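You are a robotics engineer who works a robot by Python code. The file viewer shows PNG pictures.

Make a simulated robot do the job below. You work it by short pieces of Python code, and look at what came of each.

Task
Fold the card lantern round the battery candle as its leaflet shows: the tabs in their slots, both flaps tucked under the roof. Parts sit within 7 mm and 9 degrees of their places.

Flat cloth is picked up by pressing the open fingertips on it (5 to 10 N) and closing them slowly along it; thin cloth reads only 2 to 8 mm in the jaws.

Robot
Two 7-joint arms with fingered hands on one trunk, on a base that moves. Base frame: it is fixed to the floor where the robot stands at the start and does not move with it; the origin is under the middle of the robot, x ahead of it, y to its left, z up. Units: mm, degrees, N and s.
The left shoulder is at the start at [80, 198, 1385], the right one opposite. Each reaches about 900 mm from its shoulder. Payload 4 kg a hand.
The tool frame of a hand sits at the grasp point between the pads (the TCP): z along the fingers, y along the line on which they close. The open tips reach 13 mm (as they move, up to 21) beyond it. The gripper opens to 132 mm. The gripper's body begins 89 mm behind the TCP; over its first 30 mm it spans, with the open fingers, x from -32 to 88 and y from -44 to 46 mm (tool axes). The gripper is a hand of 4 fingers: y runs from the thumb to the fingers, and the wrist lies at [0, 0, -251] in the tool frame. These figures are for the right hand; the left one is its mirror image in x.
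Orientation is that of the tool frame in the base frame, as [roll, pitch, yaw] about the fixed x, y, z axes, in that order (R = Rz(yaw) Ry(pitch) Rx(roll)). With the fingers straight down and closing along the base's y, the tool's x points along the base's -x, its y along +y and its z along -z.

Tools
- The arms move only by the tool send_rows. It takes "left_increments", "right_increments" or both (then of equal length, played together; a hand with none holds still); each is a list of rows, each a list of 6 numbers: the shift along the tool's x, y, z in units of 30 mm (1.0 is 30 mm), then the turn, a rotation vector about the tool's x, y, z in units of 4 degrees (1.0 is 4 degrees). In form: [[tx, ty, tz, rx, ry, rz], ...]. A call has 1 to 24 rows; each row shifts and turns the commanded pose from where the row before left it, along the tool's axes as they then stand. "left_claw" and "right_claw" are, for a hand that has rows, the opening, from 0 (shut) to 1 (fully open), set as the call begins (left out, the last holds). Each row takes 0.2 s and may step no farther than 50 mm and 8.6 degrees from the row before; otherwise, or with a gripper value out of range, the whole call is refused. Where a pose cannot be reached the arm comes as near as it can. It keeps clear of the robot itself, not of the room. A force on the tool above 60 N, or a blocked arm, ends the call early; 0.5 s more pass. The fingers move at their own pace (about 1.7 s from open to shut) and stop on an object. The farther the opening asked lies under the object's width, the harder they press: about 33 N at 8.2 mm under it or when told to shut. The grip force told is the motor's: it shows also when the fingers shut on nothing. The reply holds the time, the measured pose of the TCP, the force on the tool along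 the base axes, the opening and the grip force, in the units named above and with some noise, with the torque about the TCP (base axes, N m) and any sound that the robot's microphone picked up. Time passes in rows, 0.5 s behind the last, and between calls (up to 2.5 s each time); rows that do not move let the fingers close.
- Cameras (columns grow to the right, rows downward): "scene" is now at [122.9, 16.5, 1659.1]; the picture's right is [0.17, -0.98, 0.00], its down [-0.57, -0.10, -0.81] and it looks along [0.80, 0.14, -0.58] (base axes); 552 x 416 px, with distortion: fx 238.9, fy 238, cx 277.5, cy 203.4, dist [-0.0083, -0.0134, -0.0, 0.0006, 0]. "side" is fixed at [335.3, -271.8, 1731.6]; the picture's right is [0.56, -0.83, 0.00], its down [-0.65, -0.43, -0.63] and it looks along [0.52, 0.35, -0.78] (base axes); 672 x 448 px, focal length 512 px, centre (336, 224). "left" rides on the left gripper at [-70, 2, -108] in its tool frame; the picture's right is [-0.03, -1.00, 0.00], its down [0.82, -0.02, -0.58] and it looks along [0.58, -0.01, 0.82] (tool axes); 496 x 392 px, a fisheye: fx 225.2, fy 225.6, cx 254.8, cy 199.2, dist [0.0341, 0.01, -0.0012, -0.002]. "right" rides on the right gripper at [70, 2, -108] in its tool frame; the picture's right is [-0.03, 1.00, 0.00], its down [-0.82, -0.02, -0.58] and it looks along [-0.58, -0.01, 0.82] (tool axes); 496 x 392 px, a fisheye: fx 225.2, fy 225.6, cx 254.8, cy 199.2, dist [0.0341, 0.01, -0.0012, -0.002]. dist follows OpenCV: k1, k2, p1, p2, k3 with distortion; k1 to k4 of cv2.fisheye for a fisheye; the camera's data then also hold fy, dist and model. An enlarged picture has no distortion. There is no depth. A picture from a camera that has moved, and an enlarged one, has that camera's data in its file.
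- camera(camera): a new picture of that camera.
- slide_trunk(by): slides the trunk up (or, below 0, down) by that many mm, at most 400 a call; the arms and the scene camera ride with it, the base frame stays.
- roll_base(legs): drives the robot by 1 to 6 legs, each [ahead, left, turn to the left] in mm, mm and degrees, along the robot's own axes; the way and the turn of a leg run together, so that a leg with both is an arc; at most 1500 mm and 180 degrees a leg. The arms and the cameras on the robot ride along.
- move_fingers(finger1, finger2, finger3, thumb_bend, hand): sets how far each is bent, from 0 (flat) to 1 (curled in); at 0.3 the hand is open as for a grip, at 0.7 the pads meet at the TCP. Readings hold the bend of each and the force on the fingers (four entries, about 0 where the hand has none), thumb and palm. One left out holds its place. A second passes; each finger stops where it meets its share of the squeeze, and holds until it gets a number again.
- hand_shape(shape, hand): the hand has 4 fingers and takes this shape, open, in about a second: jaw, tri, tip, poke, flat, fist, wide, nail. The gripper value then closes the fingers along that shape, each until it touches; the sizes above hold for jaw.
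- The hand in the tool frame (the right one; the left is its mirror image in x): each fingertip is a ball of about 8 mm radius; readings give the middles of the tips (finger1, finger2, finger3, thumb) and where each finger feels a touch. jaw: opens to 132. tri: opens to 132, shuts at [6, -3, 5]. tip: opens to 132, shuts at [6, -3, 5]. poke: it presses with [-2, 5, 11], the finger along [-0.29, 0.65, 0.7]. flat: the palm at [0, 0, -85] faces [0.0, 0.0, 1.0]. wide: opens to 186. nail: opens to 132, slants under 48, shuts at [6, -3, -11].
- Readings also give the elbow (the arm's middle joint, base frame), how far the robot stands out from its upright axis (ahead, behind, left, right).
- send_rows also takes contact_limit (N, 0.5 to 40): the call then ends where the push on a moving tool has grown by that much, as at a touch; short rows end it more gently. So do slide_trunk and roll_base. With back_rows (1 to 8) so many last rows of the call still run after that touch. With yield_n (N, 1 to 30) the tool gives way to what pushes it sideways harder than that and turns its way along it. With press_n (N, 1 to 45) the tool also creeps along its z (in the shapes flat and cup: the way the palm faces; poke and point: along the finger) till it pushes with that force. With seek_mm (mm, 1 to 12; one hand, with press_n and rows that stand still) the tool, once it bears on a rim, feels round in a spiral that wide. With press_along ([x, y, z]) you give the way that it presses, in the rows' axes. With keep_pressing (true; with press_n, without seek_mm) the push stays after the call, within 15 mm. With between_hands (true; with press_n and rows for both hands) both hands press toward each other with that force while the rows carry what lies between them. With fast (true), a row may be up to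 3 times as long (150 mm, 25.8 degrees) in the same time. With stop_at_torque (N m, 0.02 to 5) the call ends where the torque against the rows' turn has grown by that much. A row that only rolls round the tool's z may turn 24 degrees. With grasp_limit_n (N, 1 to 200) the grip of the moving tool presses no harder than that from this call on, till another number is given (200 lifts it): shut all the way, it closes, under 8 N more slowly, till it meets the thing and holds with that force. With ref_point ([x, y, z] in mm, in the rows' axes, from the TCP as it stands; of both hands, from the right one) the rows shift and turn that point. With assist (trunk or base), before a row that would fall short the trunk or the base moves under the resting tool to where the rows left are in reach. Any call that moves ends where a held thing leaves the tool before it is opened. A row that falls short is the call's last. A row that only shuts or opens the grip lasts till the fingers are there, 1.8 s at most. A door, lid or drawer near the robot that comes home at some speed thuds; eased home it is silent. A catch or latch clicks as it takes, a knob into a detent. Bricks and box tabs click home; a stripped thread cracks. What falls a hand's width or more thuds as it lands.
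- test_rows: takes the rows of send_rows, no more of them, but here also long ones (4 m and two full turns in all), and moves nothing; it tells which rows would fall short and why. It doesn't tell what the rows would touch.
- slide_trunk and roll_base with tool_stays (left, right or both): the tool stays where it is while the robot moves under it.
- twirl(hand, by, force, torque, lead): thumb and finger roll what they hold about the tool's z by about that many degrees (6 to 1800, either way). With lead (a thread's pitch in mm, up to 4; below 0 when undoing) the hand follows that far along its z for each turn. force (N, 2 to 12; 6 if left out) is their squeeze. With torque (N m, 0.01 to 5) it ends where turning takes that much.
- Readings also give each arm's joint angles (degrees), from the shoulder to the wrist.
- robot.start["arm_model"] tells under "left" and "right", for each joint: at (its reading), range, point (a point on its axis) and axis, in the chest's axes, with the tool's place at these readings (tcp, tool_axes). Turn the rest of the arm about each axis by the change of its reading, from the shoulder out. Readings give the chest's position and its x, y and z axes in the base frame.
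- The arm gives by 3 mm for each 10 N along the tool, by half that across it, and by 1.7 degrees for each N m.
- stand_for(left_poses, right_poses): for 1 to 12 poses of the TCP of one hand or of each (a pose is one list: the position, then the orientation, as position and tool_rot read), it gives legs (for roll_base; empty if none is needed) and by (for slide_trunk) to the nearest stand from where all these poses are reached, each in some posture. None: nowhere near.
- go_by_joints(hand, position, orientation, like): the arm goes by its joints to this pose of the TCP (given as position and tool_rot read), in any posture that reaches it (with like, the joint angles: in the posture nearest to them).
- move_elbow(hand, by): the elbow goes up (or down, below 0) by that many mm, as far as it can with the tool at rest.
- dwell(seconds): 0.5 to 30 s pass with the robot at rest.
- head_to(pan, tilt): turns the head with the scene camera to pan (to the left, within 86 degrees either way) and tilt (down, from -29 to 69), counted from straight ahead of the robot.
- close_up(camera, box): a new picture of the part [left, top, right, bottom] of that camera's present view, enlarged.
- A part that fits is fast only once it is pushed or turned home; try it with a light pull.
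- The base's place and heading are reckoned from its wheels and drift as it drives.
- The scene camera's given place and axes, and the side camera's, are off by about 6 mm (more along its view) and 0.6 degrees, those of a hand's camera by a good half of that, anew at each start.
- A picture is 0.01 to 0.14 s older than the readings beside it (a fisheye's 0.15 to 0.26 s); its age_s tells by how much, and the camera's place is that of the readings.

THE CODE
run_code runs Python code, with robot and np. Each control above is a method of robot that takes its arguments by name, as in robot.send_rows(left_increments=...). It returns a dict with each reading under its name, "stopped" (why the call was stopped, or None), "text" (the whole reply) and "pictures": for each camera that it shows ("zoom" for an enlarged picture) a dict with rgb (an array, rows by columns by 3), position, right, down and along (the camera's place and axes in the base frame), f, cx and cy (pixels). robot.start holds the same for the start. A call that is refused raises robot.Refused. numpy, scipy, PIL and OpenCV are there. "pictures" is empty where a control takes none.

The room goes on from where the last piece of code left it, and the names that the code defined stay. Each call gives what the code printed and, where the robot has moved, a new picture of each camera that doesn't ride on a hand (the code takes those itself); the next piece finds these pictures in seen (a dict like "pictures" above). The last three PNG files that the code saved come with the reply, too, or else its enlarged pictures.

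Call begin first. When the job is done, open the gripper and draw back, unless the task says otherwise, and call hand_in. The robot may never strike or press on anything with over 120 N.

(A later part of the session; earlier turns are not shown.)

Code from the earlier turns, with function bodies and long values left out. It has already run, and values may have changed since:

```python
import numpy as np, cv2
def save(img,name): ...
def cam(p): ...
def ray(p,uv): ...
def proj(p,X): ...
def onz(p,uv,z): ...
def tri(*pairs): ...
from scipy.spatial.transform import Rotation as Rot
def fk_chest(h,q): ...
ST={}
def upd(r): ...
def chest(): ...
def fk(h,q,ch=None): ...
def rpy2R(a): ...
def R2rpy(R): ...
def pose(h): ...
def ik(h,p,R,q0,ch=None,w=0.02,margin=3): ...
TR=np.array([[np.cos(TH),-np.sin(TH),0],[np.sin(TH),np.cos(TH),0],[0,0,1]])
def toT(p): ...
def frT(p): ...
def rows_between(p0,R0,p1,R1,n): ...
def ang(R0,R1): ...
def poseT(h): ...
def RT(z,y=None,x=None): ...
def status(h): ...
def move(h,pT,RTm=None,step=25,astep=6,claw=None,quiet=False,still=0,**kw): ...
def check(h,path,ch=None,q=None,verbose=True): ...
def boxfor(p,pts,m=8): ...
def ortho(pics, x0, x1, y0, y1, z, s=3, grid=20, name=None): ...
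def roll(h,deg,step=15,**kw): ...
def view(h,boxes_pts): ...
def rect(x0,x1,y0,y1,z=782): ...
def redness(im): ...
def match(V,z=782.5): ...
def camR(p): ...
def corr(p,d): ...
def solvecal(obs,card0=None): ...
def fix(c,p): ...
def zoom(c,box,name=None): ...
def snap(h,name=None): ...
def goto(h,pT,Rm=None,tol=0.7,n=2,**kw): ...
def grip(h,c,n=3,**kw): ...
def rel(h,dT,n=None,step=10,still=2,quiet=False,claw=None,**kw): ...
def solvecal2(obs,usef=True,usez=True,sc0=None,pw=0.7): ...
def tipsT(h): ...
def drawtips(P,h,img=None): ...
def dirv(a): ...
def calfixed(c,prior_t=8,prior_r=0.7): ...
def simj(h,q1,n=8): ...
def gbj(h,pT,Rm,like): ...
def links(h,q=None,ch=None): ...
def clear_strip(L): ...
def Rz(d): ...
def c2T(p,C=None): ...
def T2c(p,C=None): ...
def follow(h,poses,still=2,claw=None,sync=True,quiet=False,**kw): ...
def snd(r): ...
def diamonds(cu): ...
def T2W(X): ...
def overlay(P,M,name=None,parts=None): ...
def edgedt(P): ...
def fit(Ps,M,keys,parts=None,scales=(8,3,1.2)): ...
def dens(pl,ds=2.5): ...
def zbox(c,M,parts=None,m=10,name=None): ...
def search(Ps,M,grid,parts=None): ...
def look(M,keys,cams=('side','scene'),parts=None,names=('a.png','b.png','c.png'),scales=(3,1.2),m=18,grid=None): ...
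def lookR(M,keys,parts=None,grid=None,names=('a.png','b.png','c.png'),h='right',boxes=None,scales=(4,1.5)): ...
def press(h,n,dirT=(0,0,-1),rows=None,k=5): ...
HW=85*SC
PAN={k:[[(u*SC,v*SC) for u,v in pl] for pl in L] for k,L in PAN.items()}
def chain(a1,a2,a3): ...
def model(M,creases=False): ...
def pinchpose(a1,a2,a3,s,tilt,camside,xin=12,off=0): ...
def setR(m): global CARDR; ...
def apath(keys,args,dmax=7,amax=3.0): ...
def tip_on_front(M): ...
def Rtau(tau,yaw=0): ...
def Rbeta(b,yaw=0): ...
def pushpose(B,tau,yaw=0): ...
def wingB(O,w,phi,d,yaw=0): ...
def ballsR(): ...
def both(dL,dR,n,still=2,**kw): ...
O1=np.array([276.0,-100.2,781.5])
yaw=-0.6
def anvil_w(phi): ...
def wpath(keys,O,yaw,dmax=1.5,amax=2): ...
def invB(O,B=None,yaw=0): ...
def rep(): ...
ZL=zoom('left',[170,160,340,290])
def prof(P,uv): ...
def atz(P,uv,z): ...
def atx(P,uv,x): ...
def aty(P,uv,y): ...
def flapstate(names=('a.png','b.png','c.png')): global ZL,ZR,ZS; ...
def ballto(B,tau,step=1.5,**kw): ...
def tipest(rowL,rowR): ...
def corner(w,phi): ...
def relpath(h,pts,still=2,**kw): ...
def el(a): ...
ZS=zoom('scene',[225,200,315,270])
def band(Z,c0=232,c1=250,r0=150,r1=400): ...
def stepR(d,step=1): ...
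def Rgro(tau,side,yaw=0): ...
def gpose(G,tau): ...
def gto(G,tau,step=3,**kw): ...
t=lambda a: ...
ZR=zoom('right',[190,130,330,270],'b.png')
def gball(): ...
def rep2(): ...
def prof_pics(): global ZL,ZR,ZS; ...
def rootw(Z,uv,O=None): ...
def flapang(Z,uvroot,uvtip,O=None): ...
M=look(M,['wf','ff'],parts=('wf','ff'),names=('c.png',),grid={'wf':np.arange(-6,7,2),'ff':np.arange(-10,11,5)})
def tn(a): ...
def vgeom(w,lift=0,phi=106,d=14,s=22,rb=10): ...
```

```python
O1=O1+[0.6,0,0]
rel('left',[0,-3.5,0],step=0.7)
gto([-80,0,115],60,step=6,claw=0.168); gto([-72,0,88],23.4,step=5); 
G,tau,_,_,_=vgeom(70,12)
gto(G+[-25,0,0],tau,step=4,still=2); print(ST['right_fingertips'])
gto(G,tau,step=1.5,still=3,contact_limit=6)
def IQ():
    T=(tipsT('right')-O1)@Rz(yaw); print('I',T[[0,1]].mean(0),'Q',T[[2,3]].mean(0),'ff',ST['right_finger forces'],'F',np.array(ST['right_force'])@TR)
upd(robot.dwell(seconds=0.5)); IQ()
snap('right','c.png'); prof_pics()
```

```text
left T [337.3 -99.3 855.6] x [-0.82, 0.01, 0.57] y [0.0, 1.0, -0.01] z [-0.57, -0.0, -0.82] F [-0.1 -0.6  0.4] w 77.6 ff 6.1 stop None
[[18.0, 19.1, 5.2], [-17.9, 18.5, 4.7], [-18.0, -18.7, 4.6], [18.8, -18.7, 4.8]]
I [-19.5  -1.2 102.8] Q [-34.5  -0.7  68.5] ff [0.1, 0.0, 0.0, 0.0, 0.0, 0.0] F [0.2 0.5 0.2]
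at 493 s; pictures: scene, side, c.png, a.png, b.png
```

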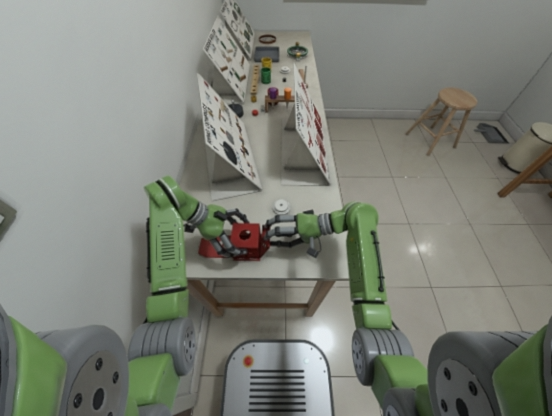

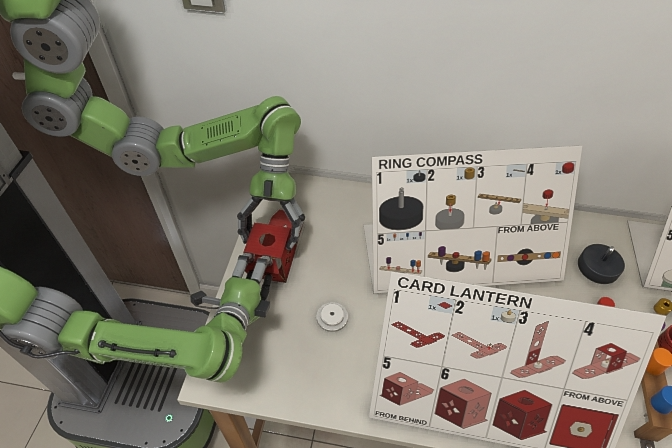

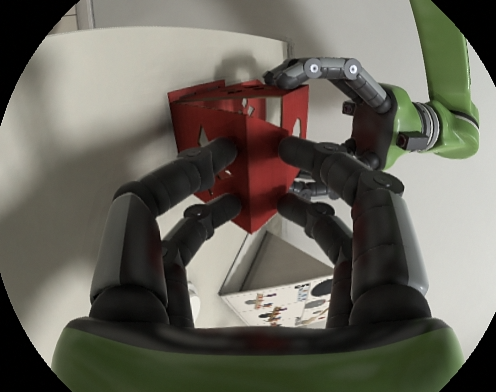

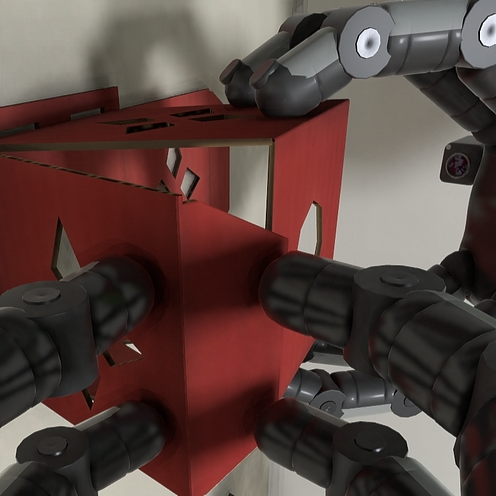

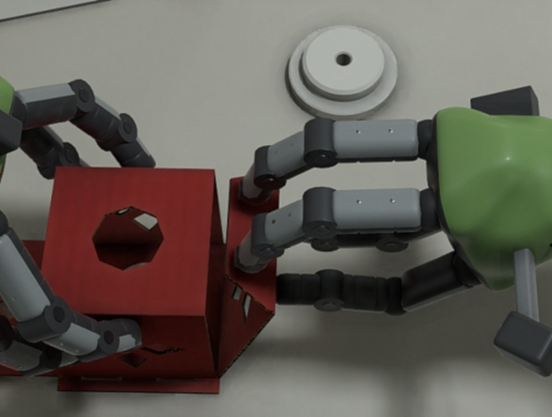

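```python
def pics3():
    global ZR,ZS,ZL
    ZR=zoom('right',[215,70,335,200],'a.png'); ZS=zoom('scene',[235,205,295,255],'b.png'); ZL=zoom('left',[190,190,320,280],'c.png')
rel('right',-6*tn(70)[0]+[-1.2,0,0],step=0.8,still=3,contact_limit=10); IQ()
rel('right',-5*tn(70)[0],step=0.8,still=3,contact_limit=10); IQ(); pics3()
```

```text
right T [ 245.2 -101.5  863.6] x [0.01, 1.0, 0.0] y [0.39, -0.01, 0.92] z [0.92, -0.01, -0.39] F [-0.7  0.3  0.1] w 22.4 ff 0.0 stop None
I [-19.5  -1.6  97.4] Q [-34.5  -1.1  63.1] ff [0.1, 0.1, 0.2, 0.0, 0.1, 0.0] F [-0.7  0.3  0.1]
right T [ 247.  -102.   859.2] x [0.01, 1.0, 0.01] y [0.39, -0.01, 0.92] z [0.92, -0.01, -0.39] F [-0.9 -0.5  0.1] w 21.6 ff 0.0 stop None
I [-16.3  -2.5  93.4] Q [-32.6  -1.6  58.7] ff [0.2, 0.4, 0.0, 0.0, 0.1, 0.0] F [-0.9 -0.5  0.1]
at 497 s; pictures: scene, side, a.png, b.png, c.png
```

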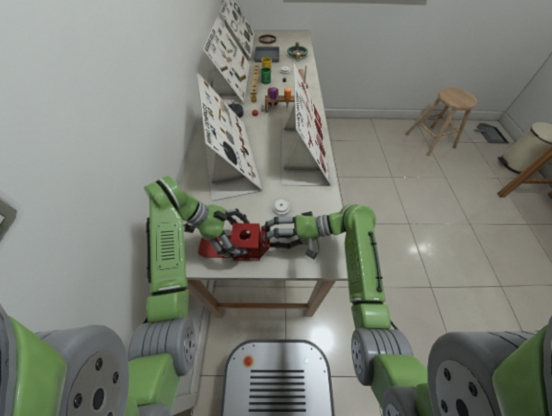

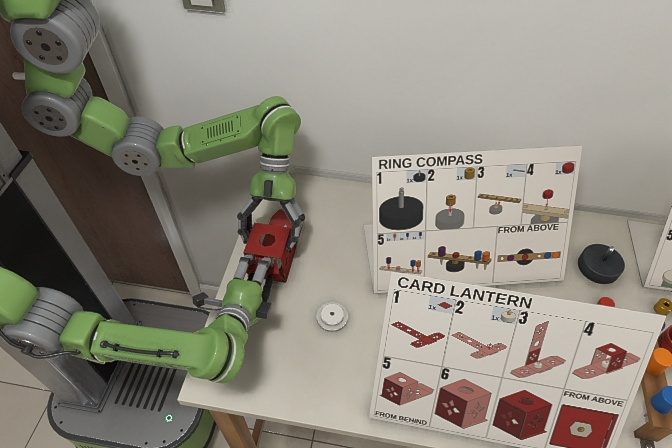

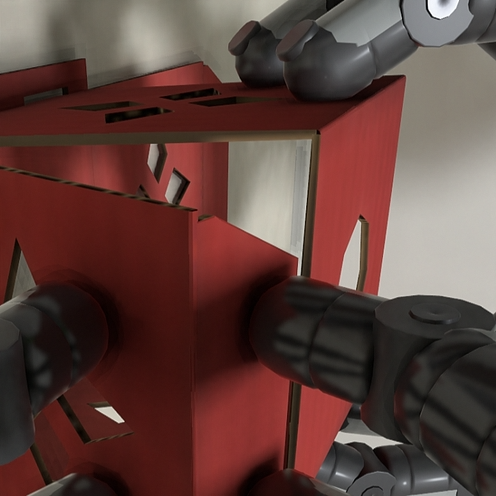

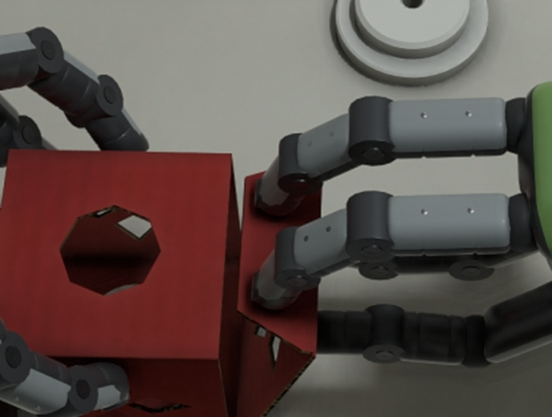

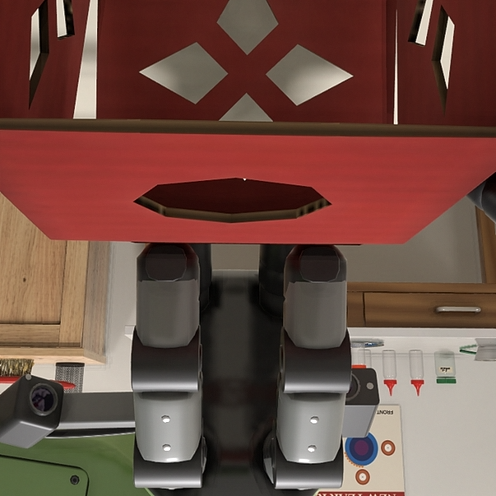

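```python
rel('right',[0,0,-2.2],step=0.6,still=3,contact_limit=10); IQ(); pics3()
```

```text
right T [ 246.2 -100.9  856.9] x [0.01, 1.0, 0.0] y [0.39, -0.01, 0.92] z [0.92, -0.01, -0.39] F [-0.5  0.3  1.2] w 22.6 ff 0.0 stop None
I [-18.2  -0.9  91. ] Q [-33.4  -0.5  56.4] ff [0.5, 0.4, 0.0, 0.0, 0.1, 0.0] F [-0.5  0.3  1.2]
at 499 s; pictures: scene, side, a.png, b.png, c.png
```

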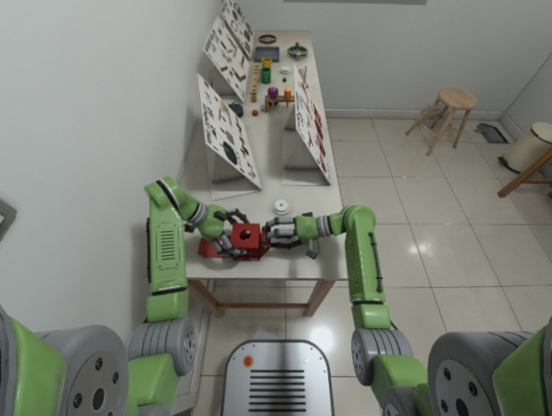

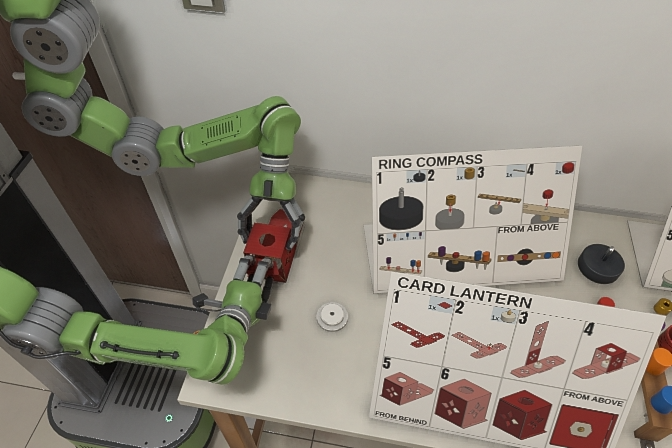

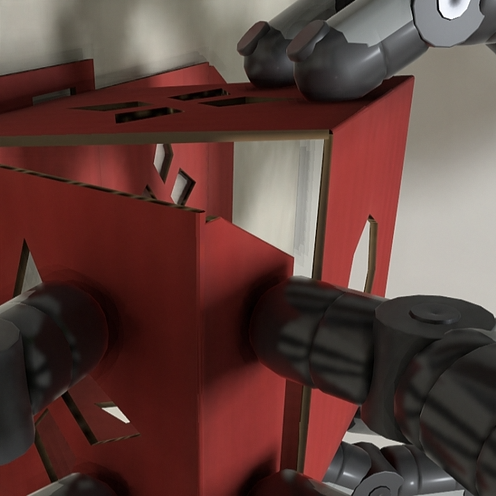

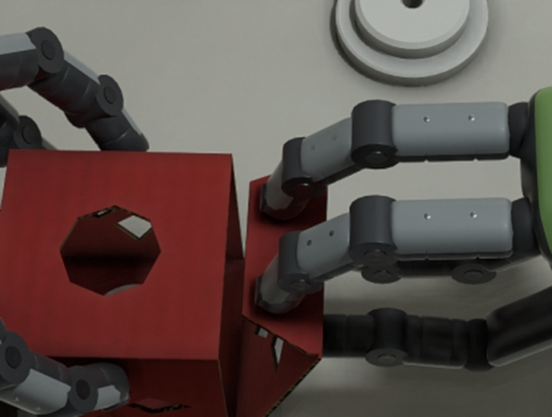

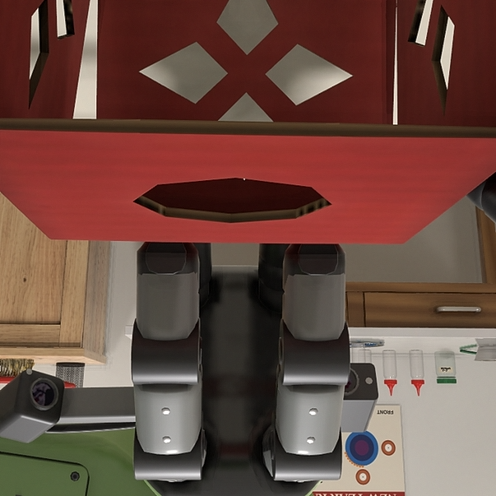

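```python
def swing(deg,lift=0,n=None,still=3,**kw):
    p,R=poseT('right'); ax=Rz(yaw)@np.array([0,1.,0]); n=n or int(np.ceil(abs(deg)/0.6)); poses=[(p,R)]
    for i in range(n):
        s=(i+1)/n; Q=Rot.from_rotvec(ax*np.radians(deg*s)).as_matrix(); poses.append((O1+Q@(p-O1)+[0,0,lift*s],Q@R))
    return follow('right',poses,still=still,sync=False,quiet=True,**kw)
swing(4,lift=-0.3,contact_limit=3); IQ(); pics3()
```

```text
I [-10.4  -1.2  92.2] Q [-28.   -0.5  58.7] ff [0.0, 0.7, 0.1, 0.0, 0.0, 0.0] F [-0.2  1.1  0.9]
at 502 s; pictures: scene, side, a.png, b.png, c.png
```

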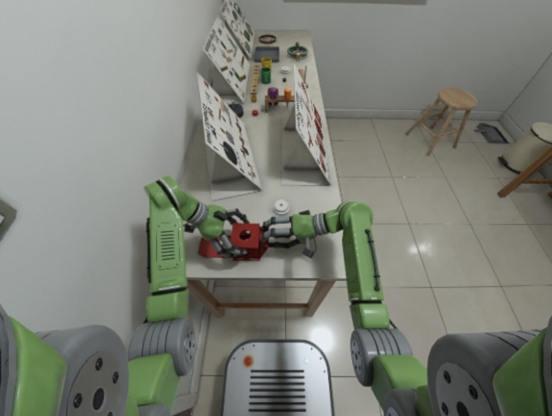

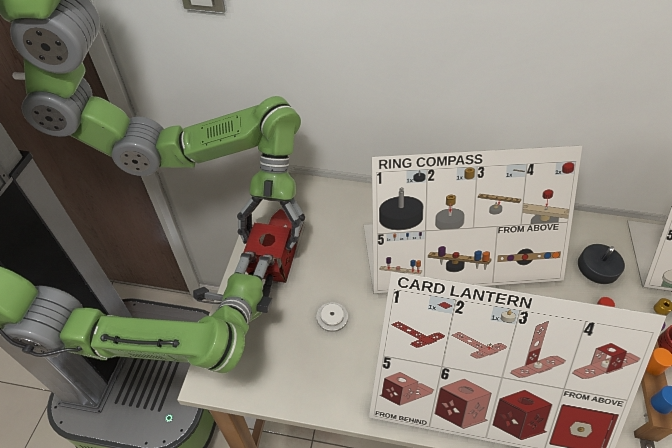

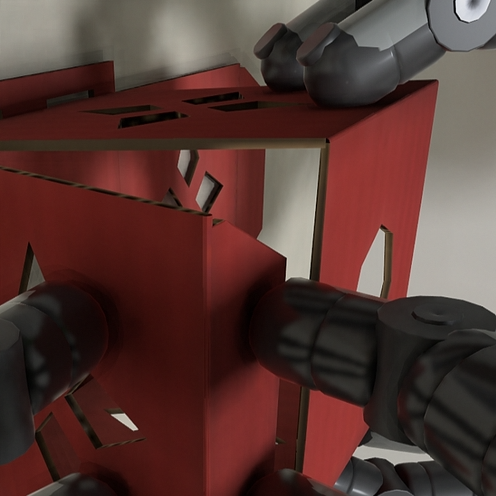

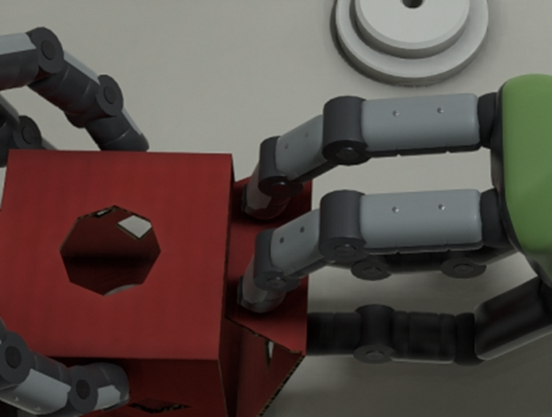

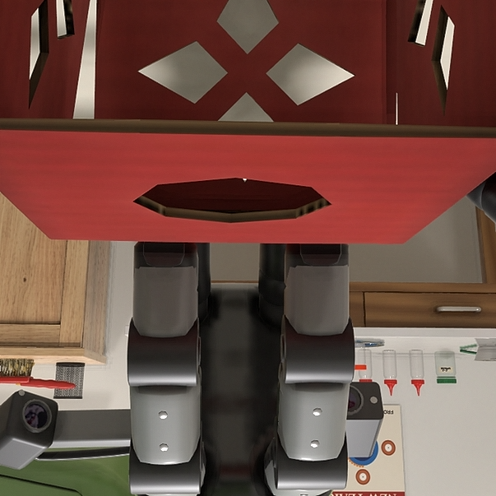

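```python
swing(2.0,lift=0.7,contact_limit=3,still=1); IQ()
swing(2,lift=4.5,n=5,contact_limit=3,still=1); IQ()
swing(3,lift=4,n=5,contact_limit=3); IQ(); pics3()
```

```text
I [-7.1 -1.4 91.4] Q [-26.4  -0.5  59.2] ff [0.3, 0.5, 0.0, 0.0, 0.0, 0.0] F [-0.8 -0.7  0.6]
I [-4.6 -1.1 99.5] Q [-23.8  -0.4  67.3] ff [0.0, 0.0, 0.1, 0.0, 0.1, 0.0] F [ 0.1  0.2 -0.9]
I [  1.9  -0.6 101.7] Q [-20.1   0.5  71. ] ff [0.0, 0.1, 0.2, 0.0, 0.1, 0.0] F [ 0.1 -0.2 -0.1]
at 506 s; pictures: scene, side, a.png, b.png, c.png
```

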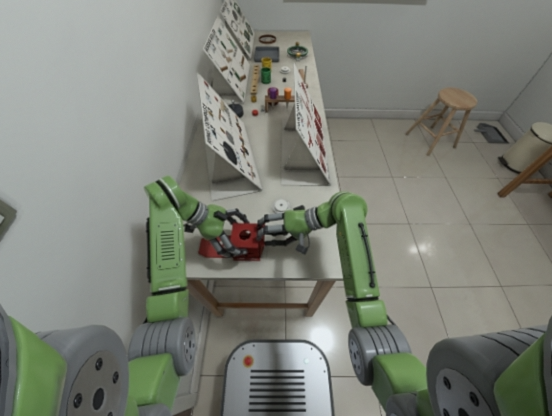

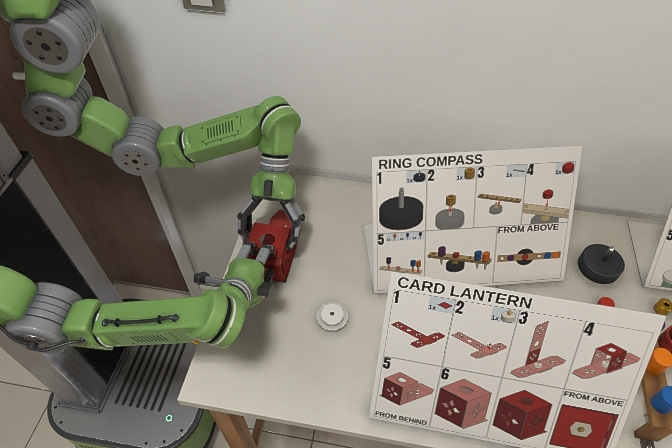

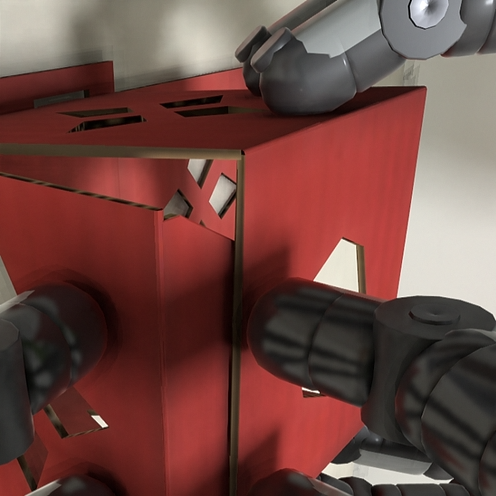

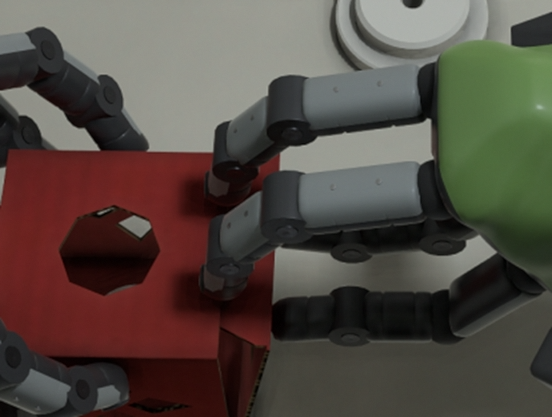

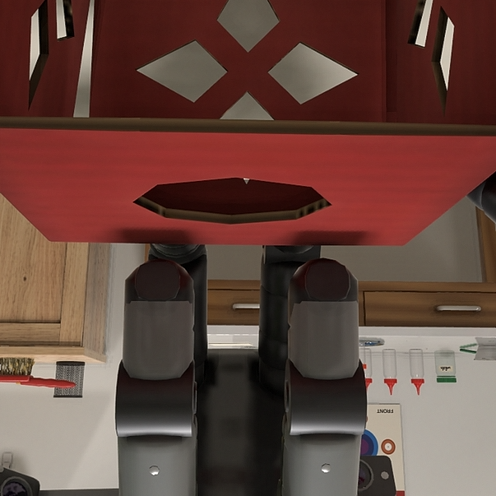

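```python
r=rel('right',[7,0,0.5],step=0.7,still=2,contact_limit=3); snd(r); IQ()
pics3()
r=rel('right',[7,0,0],step=0.6,still=2,contact_limit=3); snd(r); IQ(); status('left')
zoom('right',[190,70,310,200],'c.png');
```

```text
right T [ 269.2 -101.2  870.9] x [0.02, 1.0, 0.01] y [0.56, -0.02, 0.83] z [0.83, -0.01, -0.56] F [-3.5 -0.6  0.3] w 22.7 ff 0.1 stop None
I [  8.   -1.6 101.9] Q [-14.2  -0.6  70.8] ff [0.0, 0.0, 2.4, 0.1, 0.5, 0.1] F [-3.5 -0.6  0.3]
right T [ 271.2 -102.6  870.8] x [0.02, 1.0, 0.01] y [0.57, -0.02, 0.82] z [0.82, -0.01, -0.57] F [-1.5  0.6 -0.4] w 21.4 ff 0.0 stop stopped in row 8 (right hand): the force on the tool changed by as much as was asked; the commanded pose now lies on the row's line, as far along as the tool got
I [ 10.2  -3.  101.7] Q [-12.2  -2.2  71.1] ff [0.1, 0.1, 1.6, 0.0, 0.4, 0.1] F [-1.5  0.6 -0.4]
left T [ 337.1 -100.   856.5] x [-0.83, 0.0, 0.56] y [0.0, 1.0, -0.01] z [-0.56, -0.01, -0.83] F [ 1.  -0.4 -0.2] w 77.6 ff 6.0 stop stopped in row 8 (right hand): the force on the tool changed by as much as was asked; the commanded pose now lies on the row's line, as far along as the tool got
at 511 s; pictures: scene, side, a.png, b.png, c.png
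```

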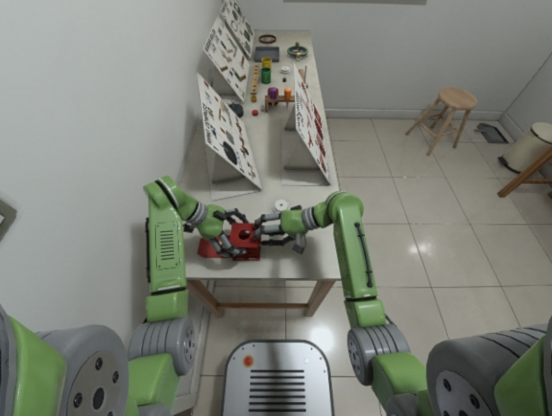

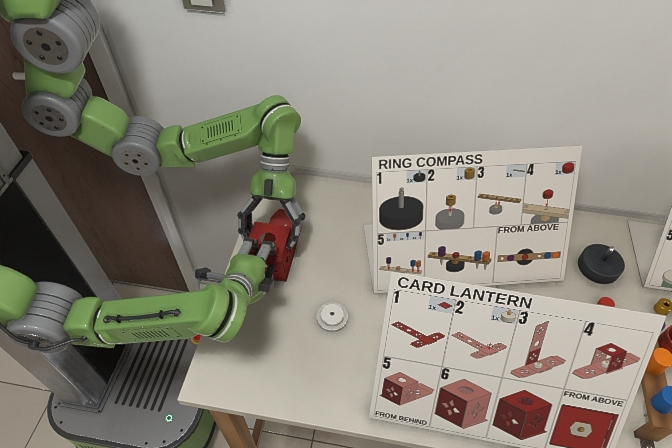

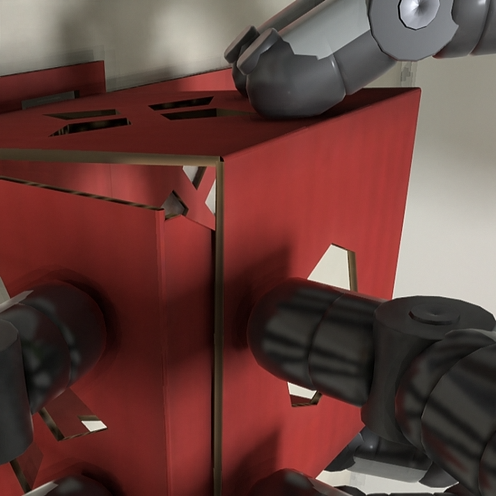

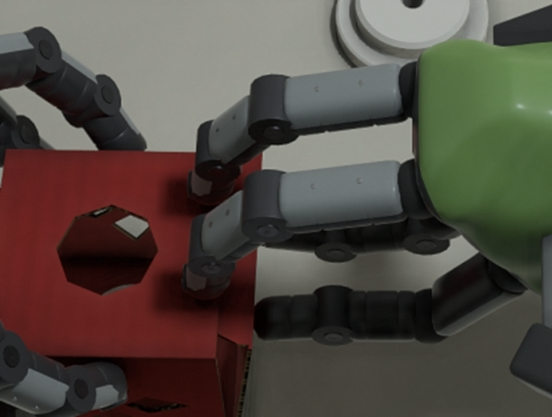

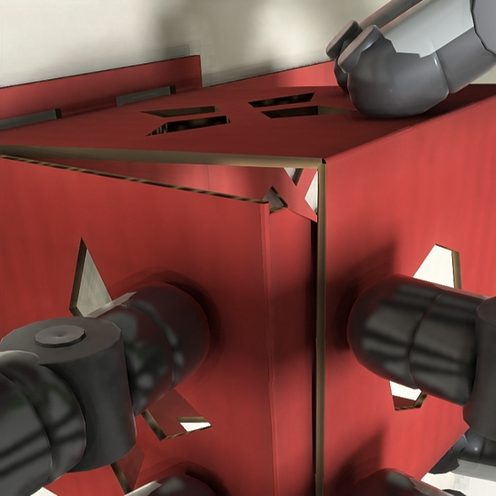

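```python
import inspect
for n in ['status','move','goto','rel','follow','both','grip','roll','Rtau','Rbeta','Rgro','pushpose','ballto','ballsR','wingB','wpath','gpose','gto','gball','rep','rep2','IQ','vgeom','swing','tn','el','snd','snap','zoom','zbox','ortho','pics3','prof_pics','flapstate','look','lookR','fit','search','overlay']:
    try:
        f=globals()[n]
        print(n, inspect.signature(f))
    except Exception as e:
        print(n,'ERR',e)
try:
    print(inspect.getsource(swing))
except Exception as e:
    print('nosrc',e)
print(M); print(O1,yaw)
status()
```

```text
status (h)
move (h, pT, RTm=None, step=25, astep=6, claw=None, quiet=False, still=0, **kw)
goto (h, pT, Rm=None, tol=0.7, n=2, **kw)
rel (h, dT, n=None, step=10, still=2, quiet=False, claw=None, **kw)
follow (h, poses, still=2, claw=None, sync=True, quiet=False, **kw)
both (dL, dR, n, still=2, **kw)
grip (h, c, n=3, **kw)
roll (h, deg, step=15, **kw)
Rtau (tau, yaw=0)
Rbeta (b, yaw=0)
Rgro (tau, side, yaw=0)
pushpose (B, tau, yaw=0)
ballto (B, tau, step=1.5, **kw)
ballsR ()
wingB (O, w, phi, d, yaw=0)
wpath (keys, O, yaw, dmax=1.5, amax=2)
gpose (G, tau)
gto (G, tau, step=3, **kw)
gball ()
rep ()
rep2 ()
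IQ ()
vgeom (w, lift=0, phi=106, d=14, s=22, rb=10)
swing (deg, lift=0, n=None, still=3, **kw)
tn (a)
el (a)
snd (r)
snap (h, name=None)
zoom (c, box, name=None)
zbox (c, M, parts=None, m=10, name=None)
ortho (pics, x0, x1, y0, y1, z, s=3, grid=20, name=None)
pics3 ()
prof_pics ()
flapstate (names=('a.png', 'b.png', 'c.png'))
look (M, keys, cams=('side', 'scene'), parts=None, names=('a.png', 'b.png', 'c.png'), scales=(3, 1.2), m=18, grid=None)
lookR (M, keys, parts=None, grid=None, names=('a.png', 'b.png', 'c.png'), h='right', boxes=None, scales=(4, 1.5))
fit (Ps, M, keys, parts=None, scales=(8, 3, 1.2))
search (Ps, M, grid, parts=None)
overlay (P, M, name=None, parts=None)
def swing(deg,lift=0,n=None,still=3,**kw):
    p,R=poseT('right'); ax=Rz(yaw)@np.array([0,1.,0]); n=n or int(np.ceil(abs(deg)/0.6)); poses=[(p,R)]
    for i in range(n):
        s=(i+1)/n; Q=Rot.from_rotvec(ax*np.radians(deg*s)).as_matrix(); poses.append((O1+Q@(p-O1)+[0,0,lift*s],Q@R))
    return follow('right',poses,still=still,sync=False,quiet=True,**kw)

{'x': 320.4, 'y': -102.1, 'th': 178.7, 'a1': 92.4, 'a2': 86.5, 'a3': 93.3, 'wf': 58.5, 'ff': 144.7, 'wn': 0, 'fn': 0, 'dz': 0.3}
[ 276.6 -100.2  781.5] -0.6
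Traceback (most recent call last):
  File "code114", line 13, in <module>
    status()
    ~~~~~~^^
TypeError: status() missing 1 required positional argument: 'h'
at 511 s; pictures: none, as the robot has not moved
```

```python
status('left'); status('right')
M.update(wf=85,ff=95)
zbox('side',M,m=25,name='a.png'); zbox('scene',M,m=15,name='b.png'); snap('right','c.png')
```

```text
left T [ 337.1 -100.   856.5] x [-0.83, 0.0, 0.56] y [0.0, 1.0, -0.01] z [-0.56, -0.01, -0.83] F [ 1.  -0.4 -0.2] w 77.6 ff 6.0 stop stopped in row 8 (right hand): the force on the tool changed by as much as was asked; the commanded pose now lies on the row's line, as far along as the tool got
right T [ 271.2 -102.6  870.8] x [0.02, 1.0, 0.01] y [0.57, -0.02, 0.82] z [0.82, -0.01, -0.57] F [-1.5  0.6 -0.4] w 21.4 ff 0.0 stop stopped in row 8 (right hand): the force on the tool changed by as much as was asked; the commanded pose now lies on the row's line, as far along as the tool got
at 511 s; pictures: a.png, b.png, c.png
```

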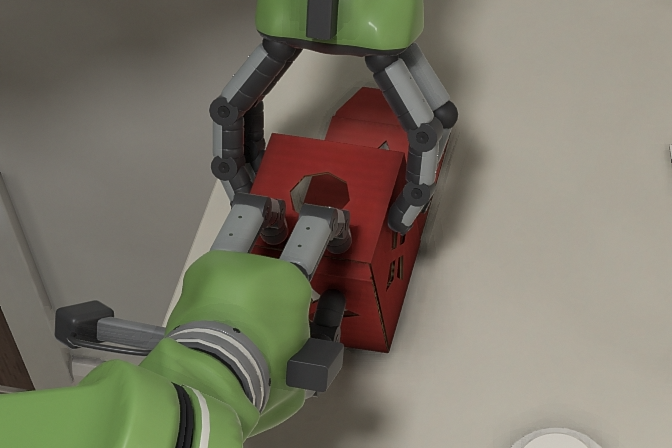

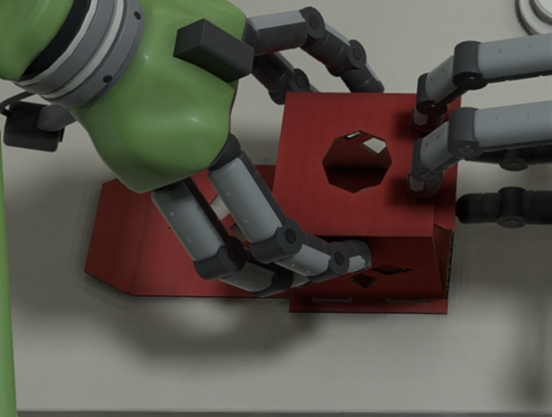

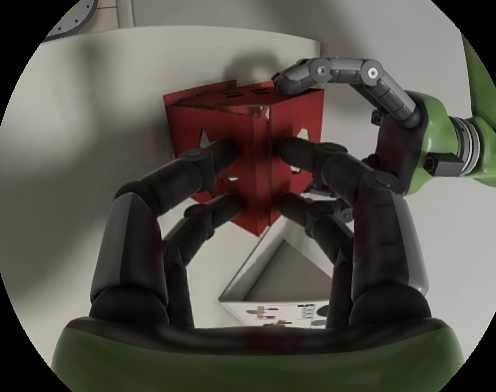

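```python
ZS=zoom('scene',[255,205,295,255],'a.png'); ZR=zoom('right',[215,70,315,170],'b.png')
Zs=zbox('side',M,parts=['wf','ff'],m=6,name='c.png')
IQ(); print(ST['left_finger forces'], tipsT('left'))
```

```text
I [ 10.2  -3.  101.7] Q [-12.2  -2.2  71.1] ff [0.1, 0.1, 1.6, 0.0, 0.4, 0.1] F [-1.5  0.6 -0.4]
[5.3, 4.9, 5.9, 0.0, 4.4, 0.0] [[ 349.5  -54.8  841.9]
 [ 319.6  -53.   861.9]
 [ 319.5 -146.8  863.1]
 [ 349.1 -148.5  842. ]]
at 511 s; pictures: a.png, b.png, c.png
```

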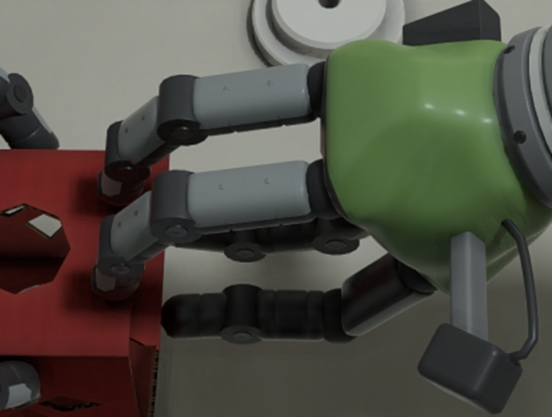

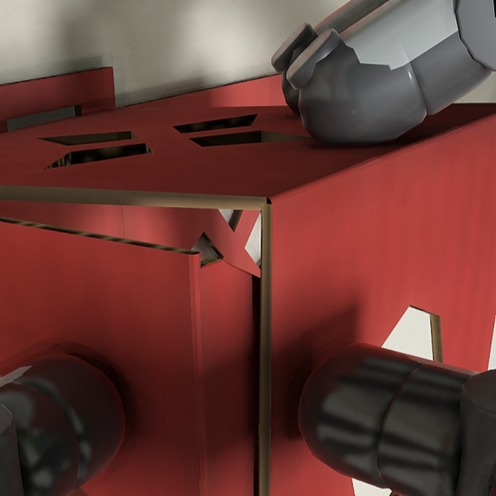

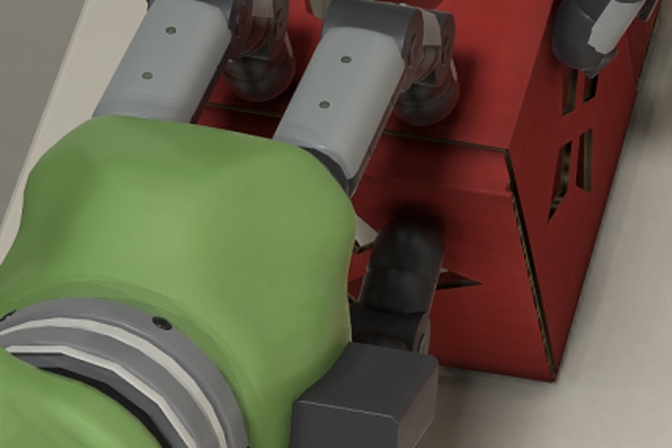

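```python
print(PAN['flap'],PAN['wing'][0])
def orbit(h,C,ax,deg,n=None,d=(0,0,0),still=3,**kw):
    p,R=poseT(h); n=n or int(np.ceil(abs(deg)/0.7)); poses=[(p,R)]; C=np.array(C,float)
    for i in range(n):
        s=(i+1)/n; Q=Rot.from_rotvec(np.array(ax,float)*np.radians(deg*s)).as_matrix(); poses.append((C+Q@(p-C)+np.array(d)*s,Q@R))
    return follow(h,poses,still=still,sync=False,**kw)
r=orbit('left',(318,-101,805),(1,0,0),4,d=(0,0,-0.6),contact_limit=5)
r=upd(robot.dwell(seconds=0.6)); IQ(); status('left'); print(ST['left_finger forces'], tipsT('left'))
ZR=zoom('right',[215,70,315,170],'b.png'); Zs=zbox('side',M,parts=['wf','ff'],m=6,name='c.png'); ZS=zoom('scene',[215,195,285,255],'a.png')
```

```text
[[(0.0, 37.74), (3.5700000000000003, 37.74), (27.54, 26.214), (27.54, -26.214), (3.5700000000000003, -37.74), (0.0, -37.74)]] [(0.0, 39.27), (86.7, 39.27), (86.7, 37.74)]
left T [ 338.9 -103.6  857.7] x [-0.82, -0.03, 0.57] y [-0.0, 1.0, 0.05] z [-0.57, 0.04, -0.82] F [2.4 1.6 4.2] w 77.5 ff 5.5 stop None
I [ 10.6  -2.8 101.5] Q [-11.2  -1.6  70. ] ff [0.0, 0.1, 0.1, 0.0, 0.7, 0.0] F [-0.8  0.1 -0.7]
left T [ 338.9 -103.6  857.7] x [-0.82, -0.03, 0.57] y [-0.0, 1.0, 0.05] z [-0.57, 0.04, -0.82] F [0.8 1.5 3.4] w 77.5 ff 6.3 stop None
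[5.4, 5.5, 5.5, 0.1, 4.6, 0.0] [[ 351.1  -57.6  845.7]
 [ 321.3  -57.1  866. ]
 [ 321.4 -150.8  861.6]
 [ 350.8 -151.2  840.2]]
at 514 s; pictures: scene, side, b.png, c.png, a.png
```

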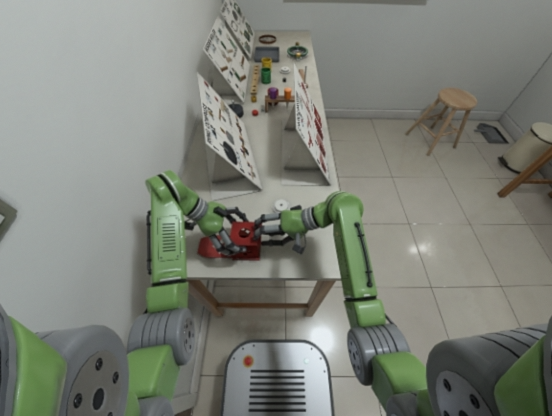

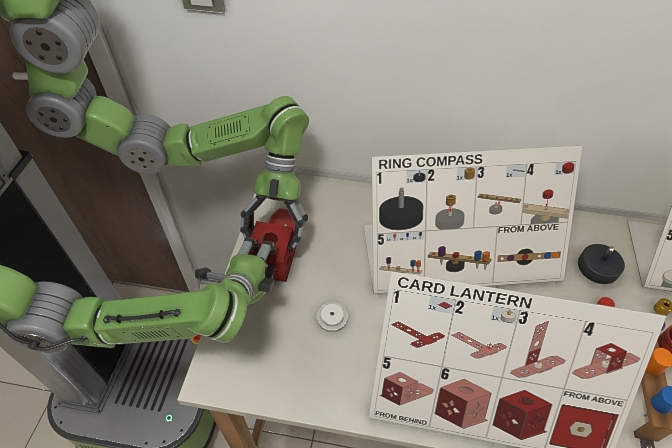

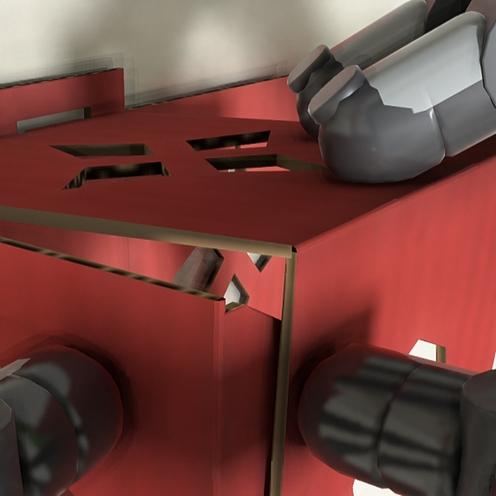

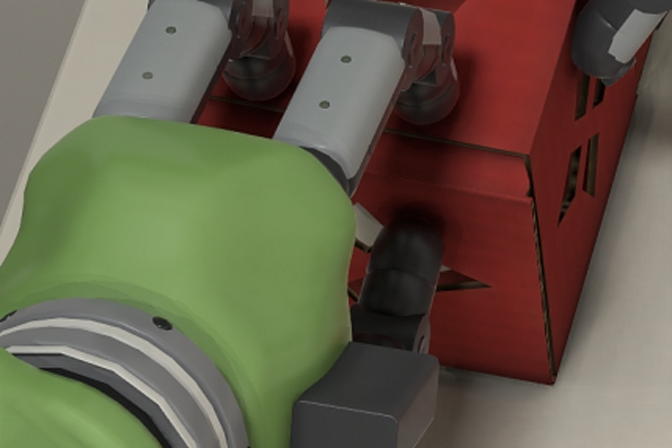

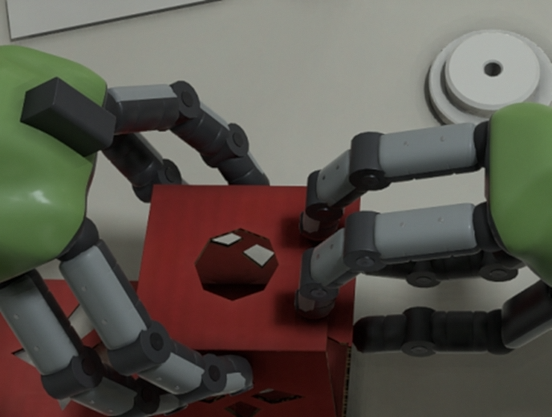

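```python
ZL1=zoom('left',[150,120,360,330],'a.png')
r=orbit('left',(318,-101,805),(1,0,0),-3,d=(-0.8,0,0.3),contact_limit=5)
r=upd(robot.dwell(seconds=0.8)); IQ(); status('left'); print(ST['left_finger forces'], tipsT('left'))
ZL2=zoom('left',[150,120,360,330],'b.png'); ZR=zoom('right',[150,60,330,240],'c.png')
```

```text
>> heard: click, click
left T [ 338.4 -100.3  856.5] x [-0.83, -0.01, 0.56] y [-0.0, 1.0, 0.01] z [-0.57, 0.01, -0.83] F [ 0.  -0.4 -0.7] w 77.6 ff 6.4 stop None
I [  9.8  -1.1 101.7] Q [-11.8  -0.   69.7] ff [0.0, 0.1, 0.0, 0.1, 0.0, 0.0] F [-0.9  0.6 -1.2]
left T [ 338.3 -100.4  856.6] x [-0.83, -0.01, 0.56] y [0.0, 1.0, 0.01] z [-0.56, 0.01, -0.83] F [0.6 0.2 0.1] w 77.6 ff 5.8 stop None
[5.2, 5.3, 5.9, 0.1, 4.7, 0.1] [[ 350.8  -55.   842.9]
 [ 321.8  -55.8  863.3]
 [ 320.6 -147.4  862.3]
 [ 350.2 -148.7  841.1]]
at 516 s; pictures: scene, side, a.png, b.png, c.png
```

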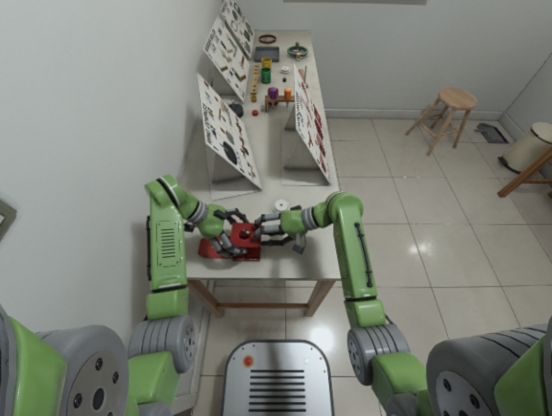

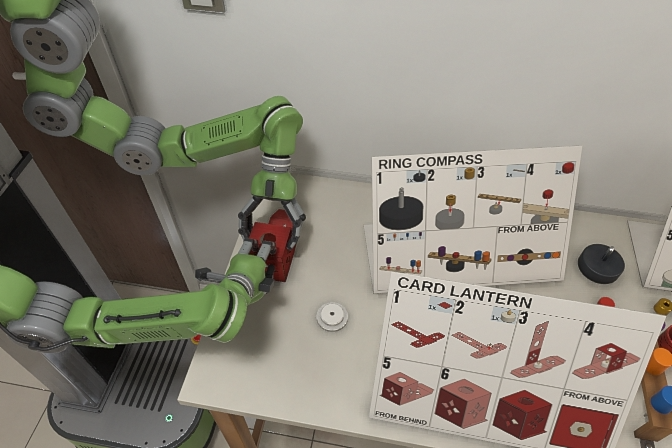

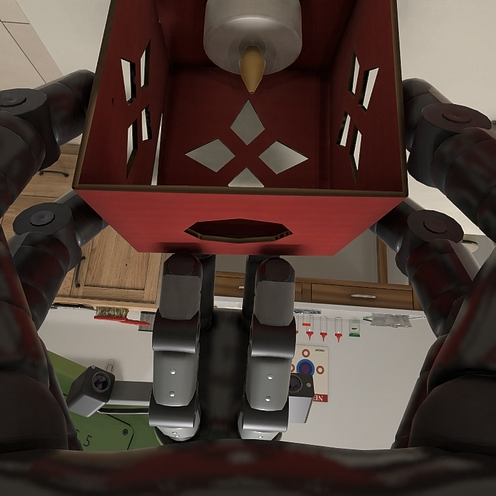

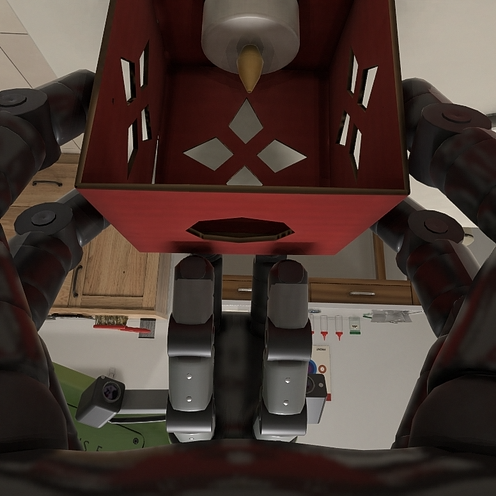

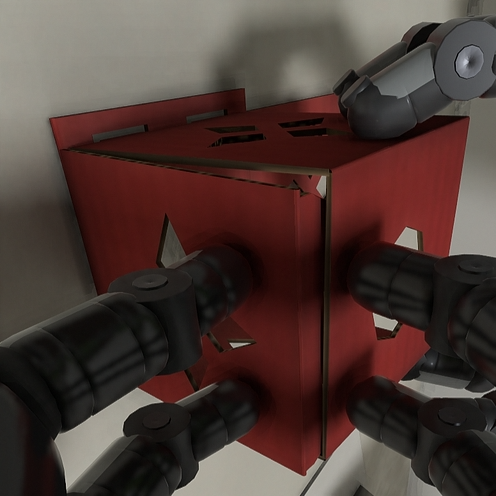

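```python
ML=dict(M); ML.update(wf=85,ff=97,x=319,y=-101.5)
ZL=zoom('left',[160,50,350,240],'a.png')
ML=search([ZL],ML,{'x':ML['x']+np.arange(-6,7,2),'y':ML['y']+np.arange(-4,5,1),'dz':np.arange(-3,4,1.)},['back','roof','front'])
ML=fit([ZL],ML,['x','y','th','dz','a1','a2','a3'],['back','roof','front','wn'],(4,1.5))
overlay(ZL,ML,'b.png'); print(ML)
ZR=zoom('right',[150,70,240,160],'c.png')
```

```text
{'x': 320.9, 'y': -104.3, 'th': 178.9, 'dz': -1.0, 'a1': 91.3, 'a2': 87.7, 'a3': 92.3} inl 0.47
{'x': 320.9, 'y': -104.3, 'th': 178.9, 'a1': 91.3, 'a2': 87.7, 'a3': 92.3, 'wf': 85, 'ff': 97, 'wn': 0, 'fn': 0, 'dz': -1.0}
at 516 s; pictures: a.png, b.png, c.png
```

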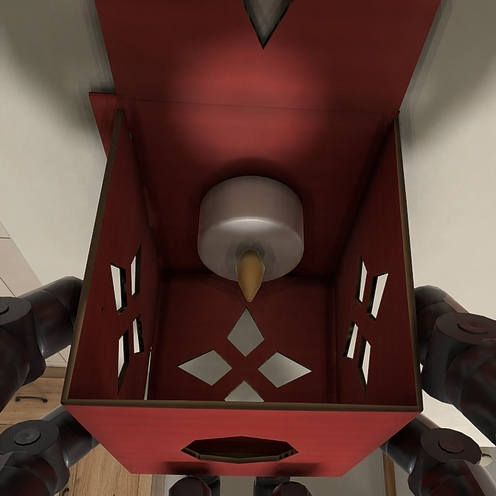

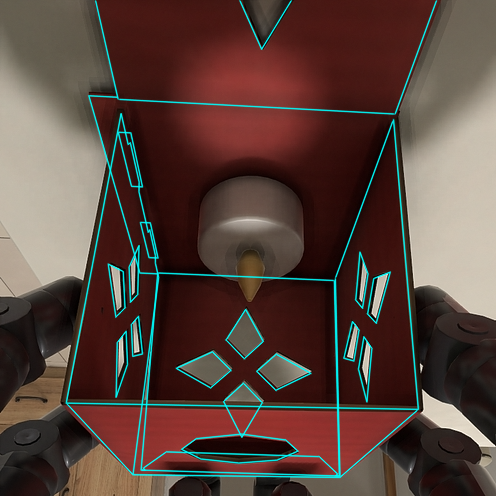

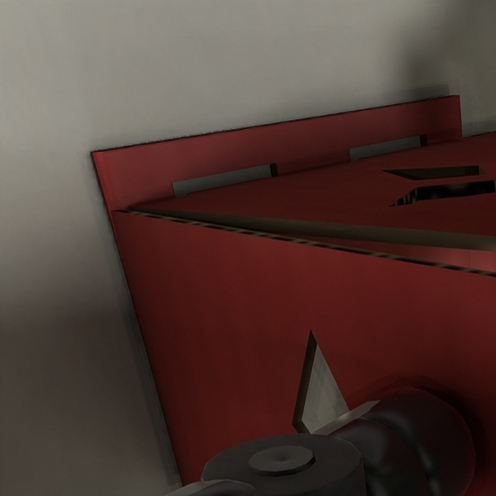

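```python
r=grip('left',0.0,n=4,grasp_limit_n=3.5)
r=rel('left',(0,-0.5,-0.6),n=2,still=2); snd(r)
for i in range(5):
    r=rel('right',(1.5,0,0),n=2,still=2,quiet=True,contact_limit=3); snd(r)
    r=upd(robot.dwell(seconds=0.5)); snd(r); IQ(); print('   L',poseT('left')[0],np.array(ST['left_force'])@TR)
    f=ST['right_finger forces']
    if f[2]+f[4]>4: break
ZR=zoom('right',[215,70,315,170],'b.png'); Zs=zbox('side',M,parts=['wf','ff'],m=6,name='c.png'); ZL=zoom('left',[160,50,350,240],'a.png')
```

```text
left T [ 338.3 -100.4  856.5] x [-0.83, -0.01, 0.56] y [0.0, 1.0, 0.01] z [-0.56, 0.01, -0.83] F [-0.6  0.8 -1.1] w 77.7 ff 3.4 stop None
[3.2, 3.4, 3.9, 0.0, 2.9, 0.0] [[-18.3, 45.3, 4.8], [18.2, 46.9, 5.0], [18.1, -46.9, 4.8], [-19.2, -48.8, 4.8]]
left T [ 337.4 -101.9  856.7] x [-0.83, -0.01, 0.56] y [0.0, 1.0, 0.01] z [-0.56, 0.01, -0.83] F [ 0.  -0.4  0.7] w 77.6 ff 3.4 stop None
I [ 10.7  -1.6 101.7] Q [-10.8  -0.6  69.7] ff [0.0, 0.1, 0.1, 0.0, 0.2, 0.1] F [0.8 0.7 0.8]
   L [ 337.5 -101.9  856.6] [-0.2 -0.1  0.2]
I [ 12.5  -0.9 101.6] Q [-9.8  0.3 69.2] ff [0.1, 0.0, 1.6, 0.0, 0.2, 0.0] F [-1.4 -0.6  0.7]
   L [ 337.4 -101.9  856.4] [ 2.3 -0.   0.1]
I [ 12.2  -2.2 102. ] Q [-9.5 -1.4 70.1] ff [0.1, 0.0, 3.0, 0.0, 0.4, 0.0] F [-2.5 -1.1 -0.7]
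   L [ 337.8 -101.9  856.4] [2.7 0.2 1.4]
I [ 13.9  -1.  102.2] Q [-7.6 -0.1 70.3] ff [0.1, 0.1, 4.2, 0.1, 0.0, 0.0] F [-4.8  0.3 -1. ]
   L [ 339.3 -100.8  855.8] [ 4.8 -0.5  0.6]
at 525 s; pictures: scene, side, b.png, c.png, a.png
```

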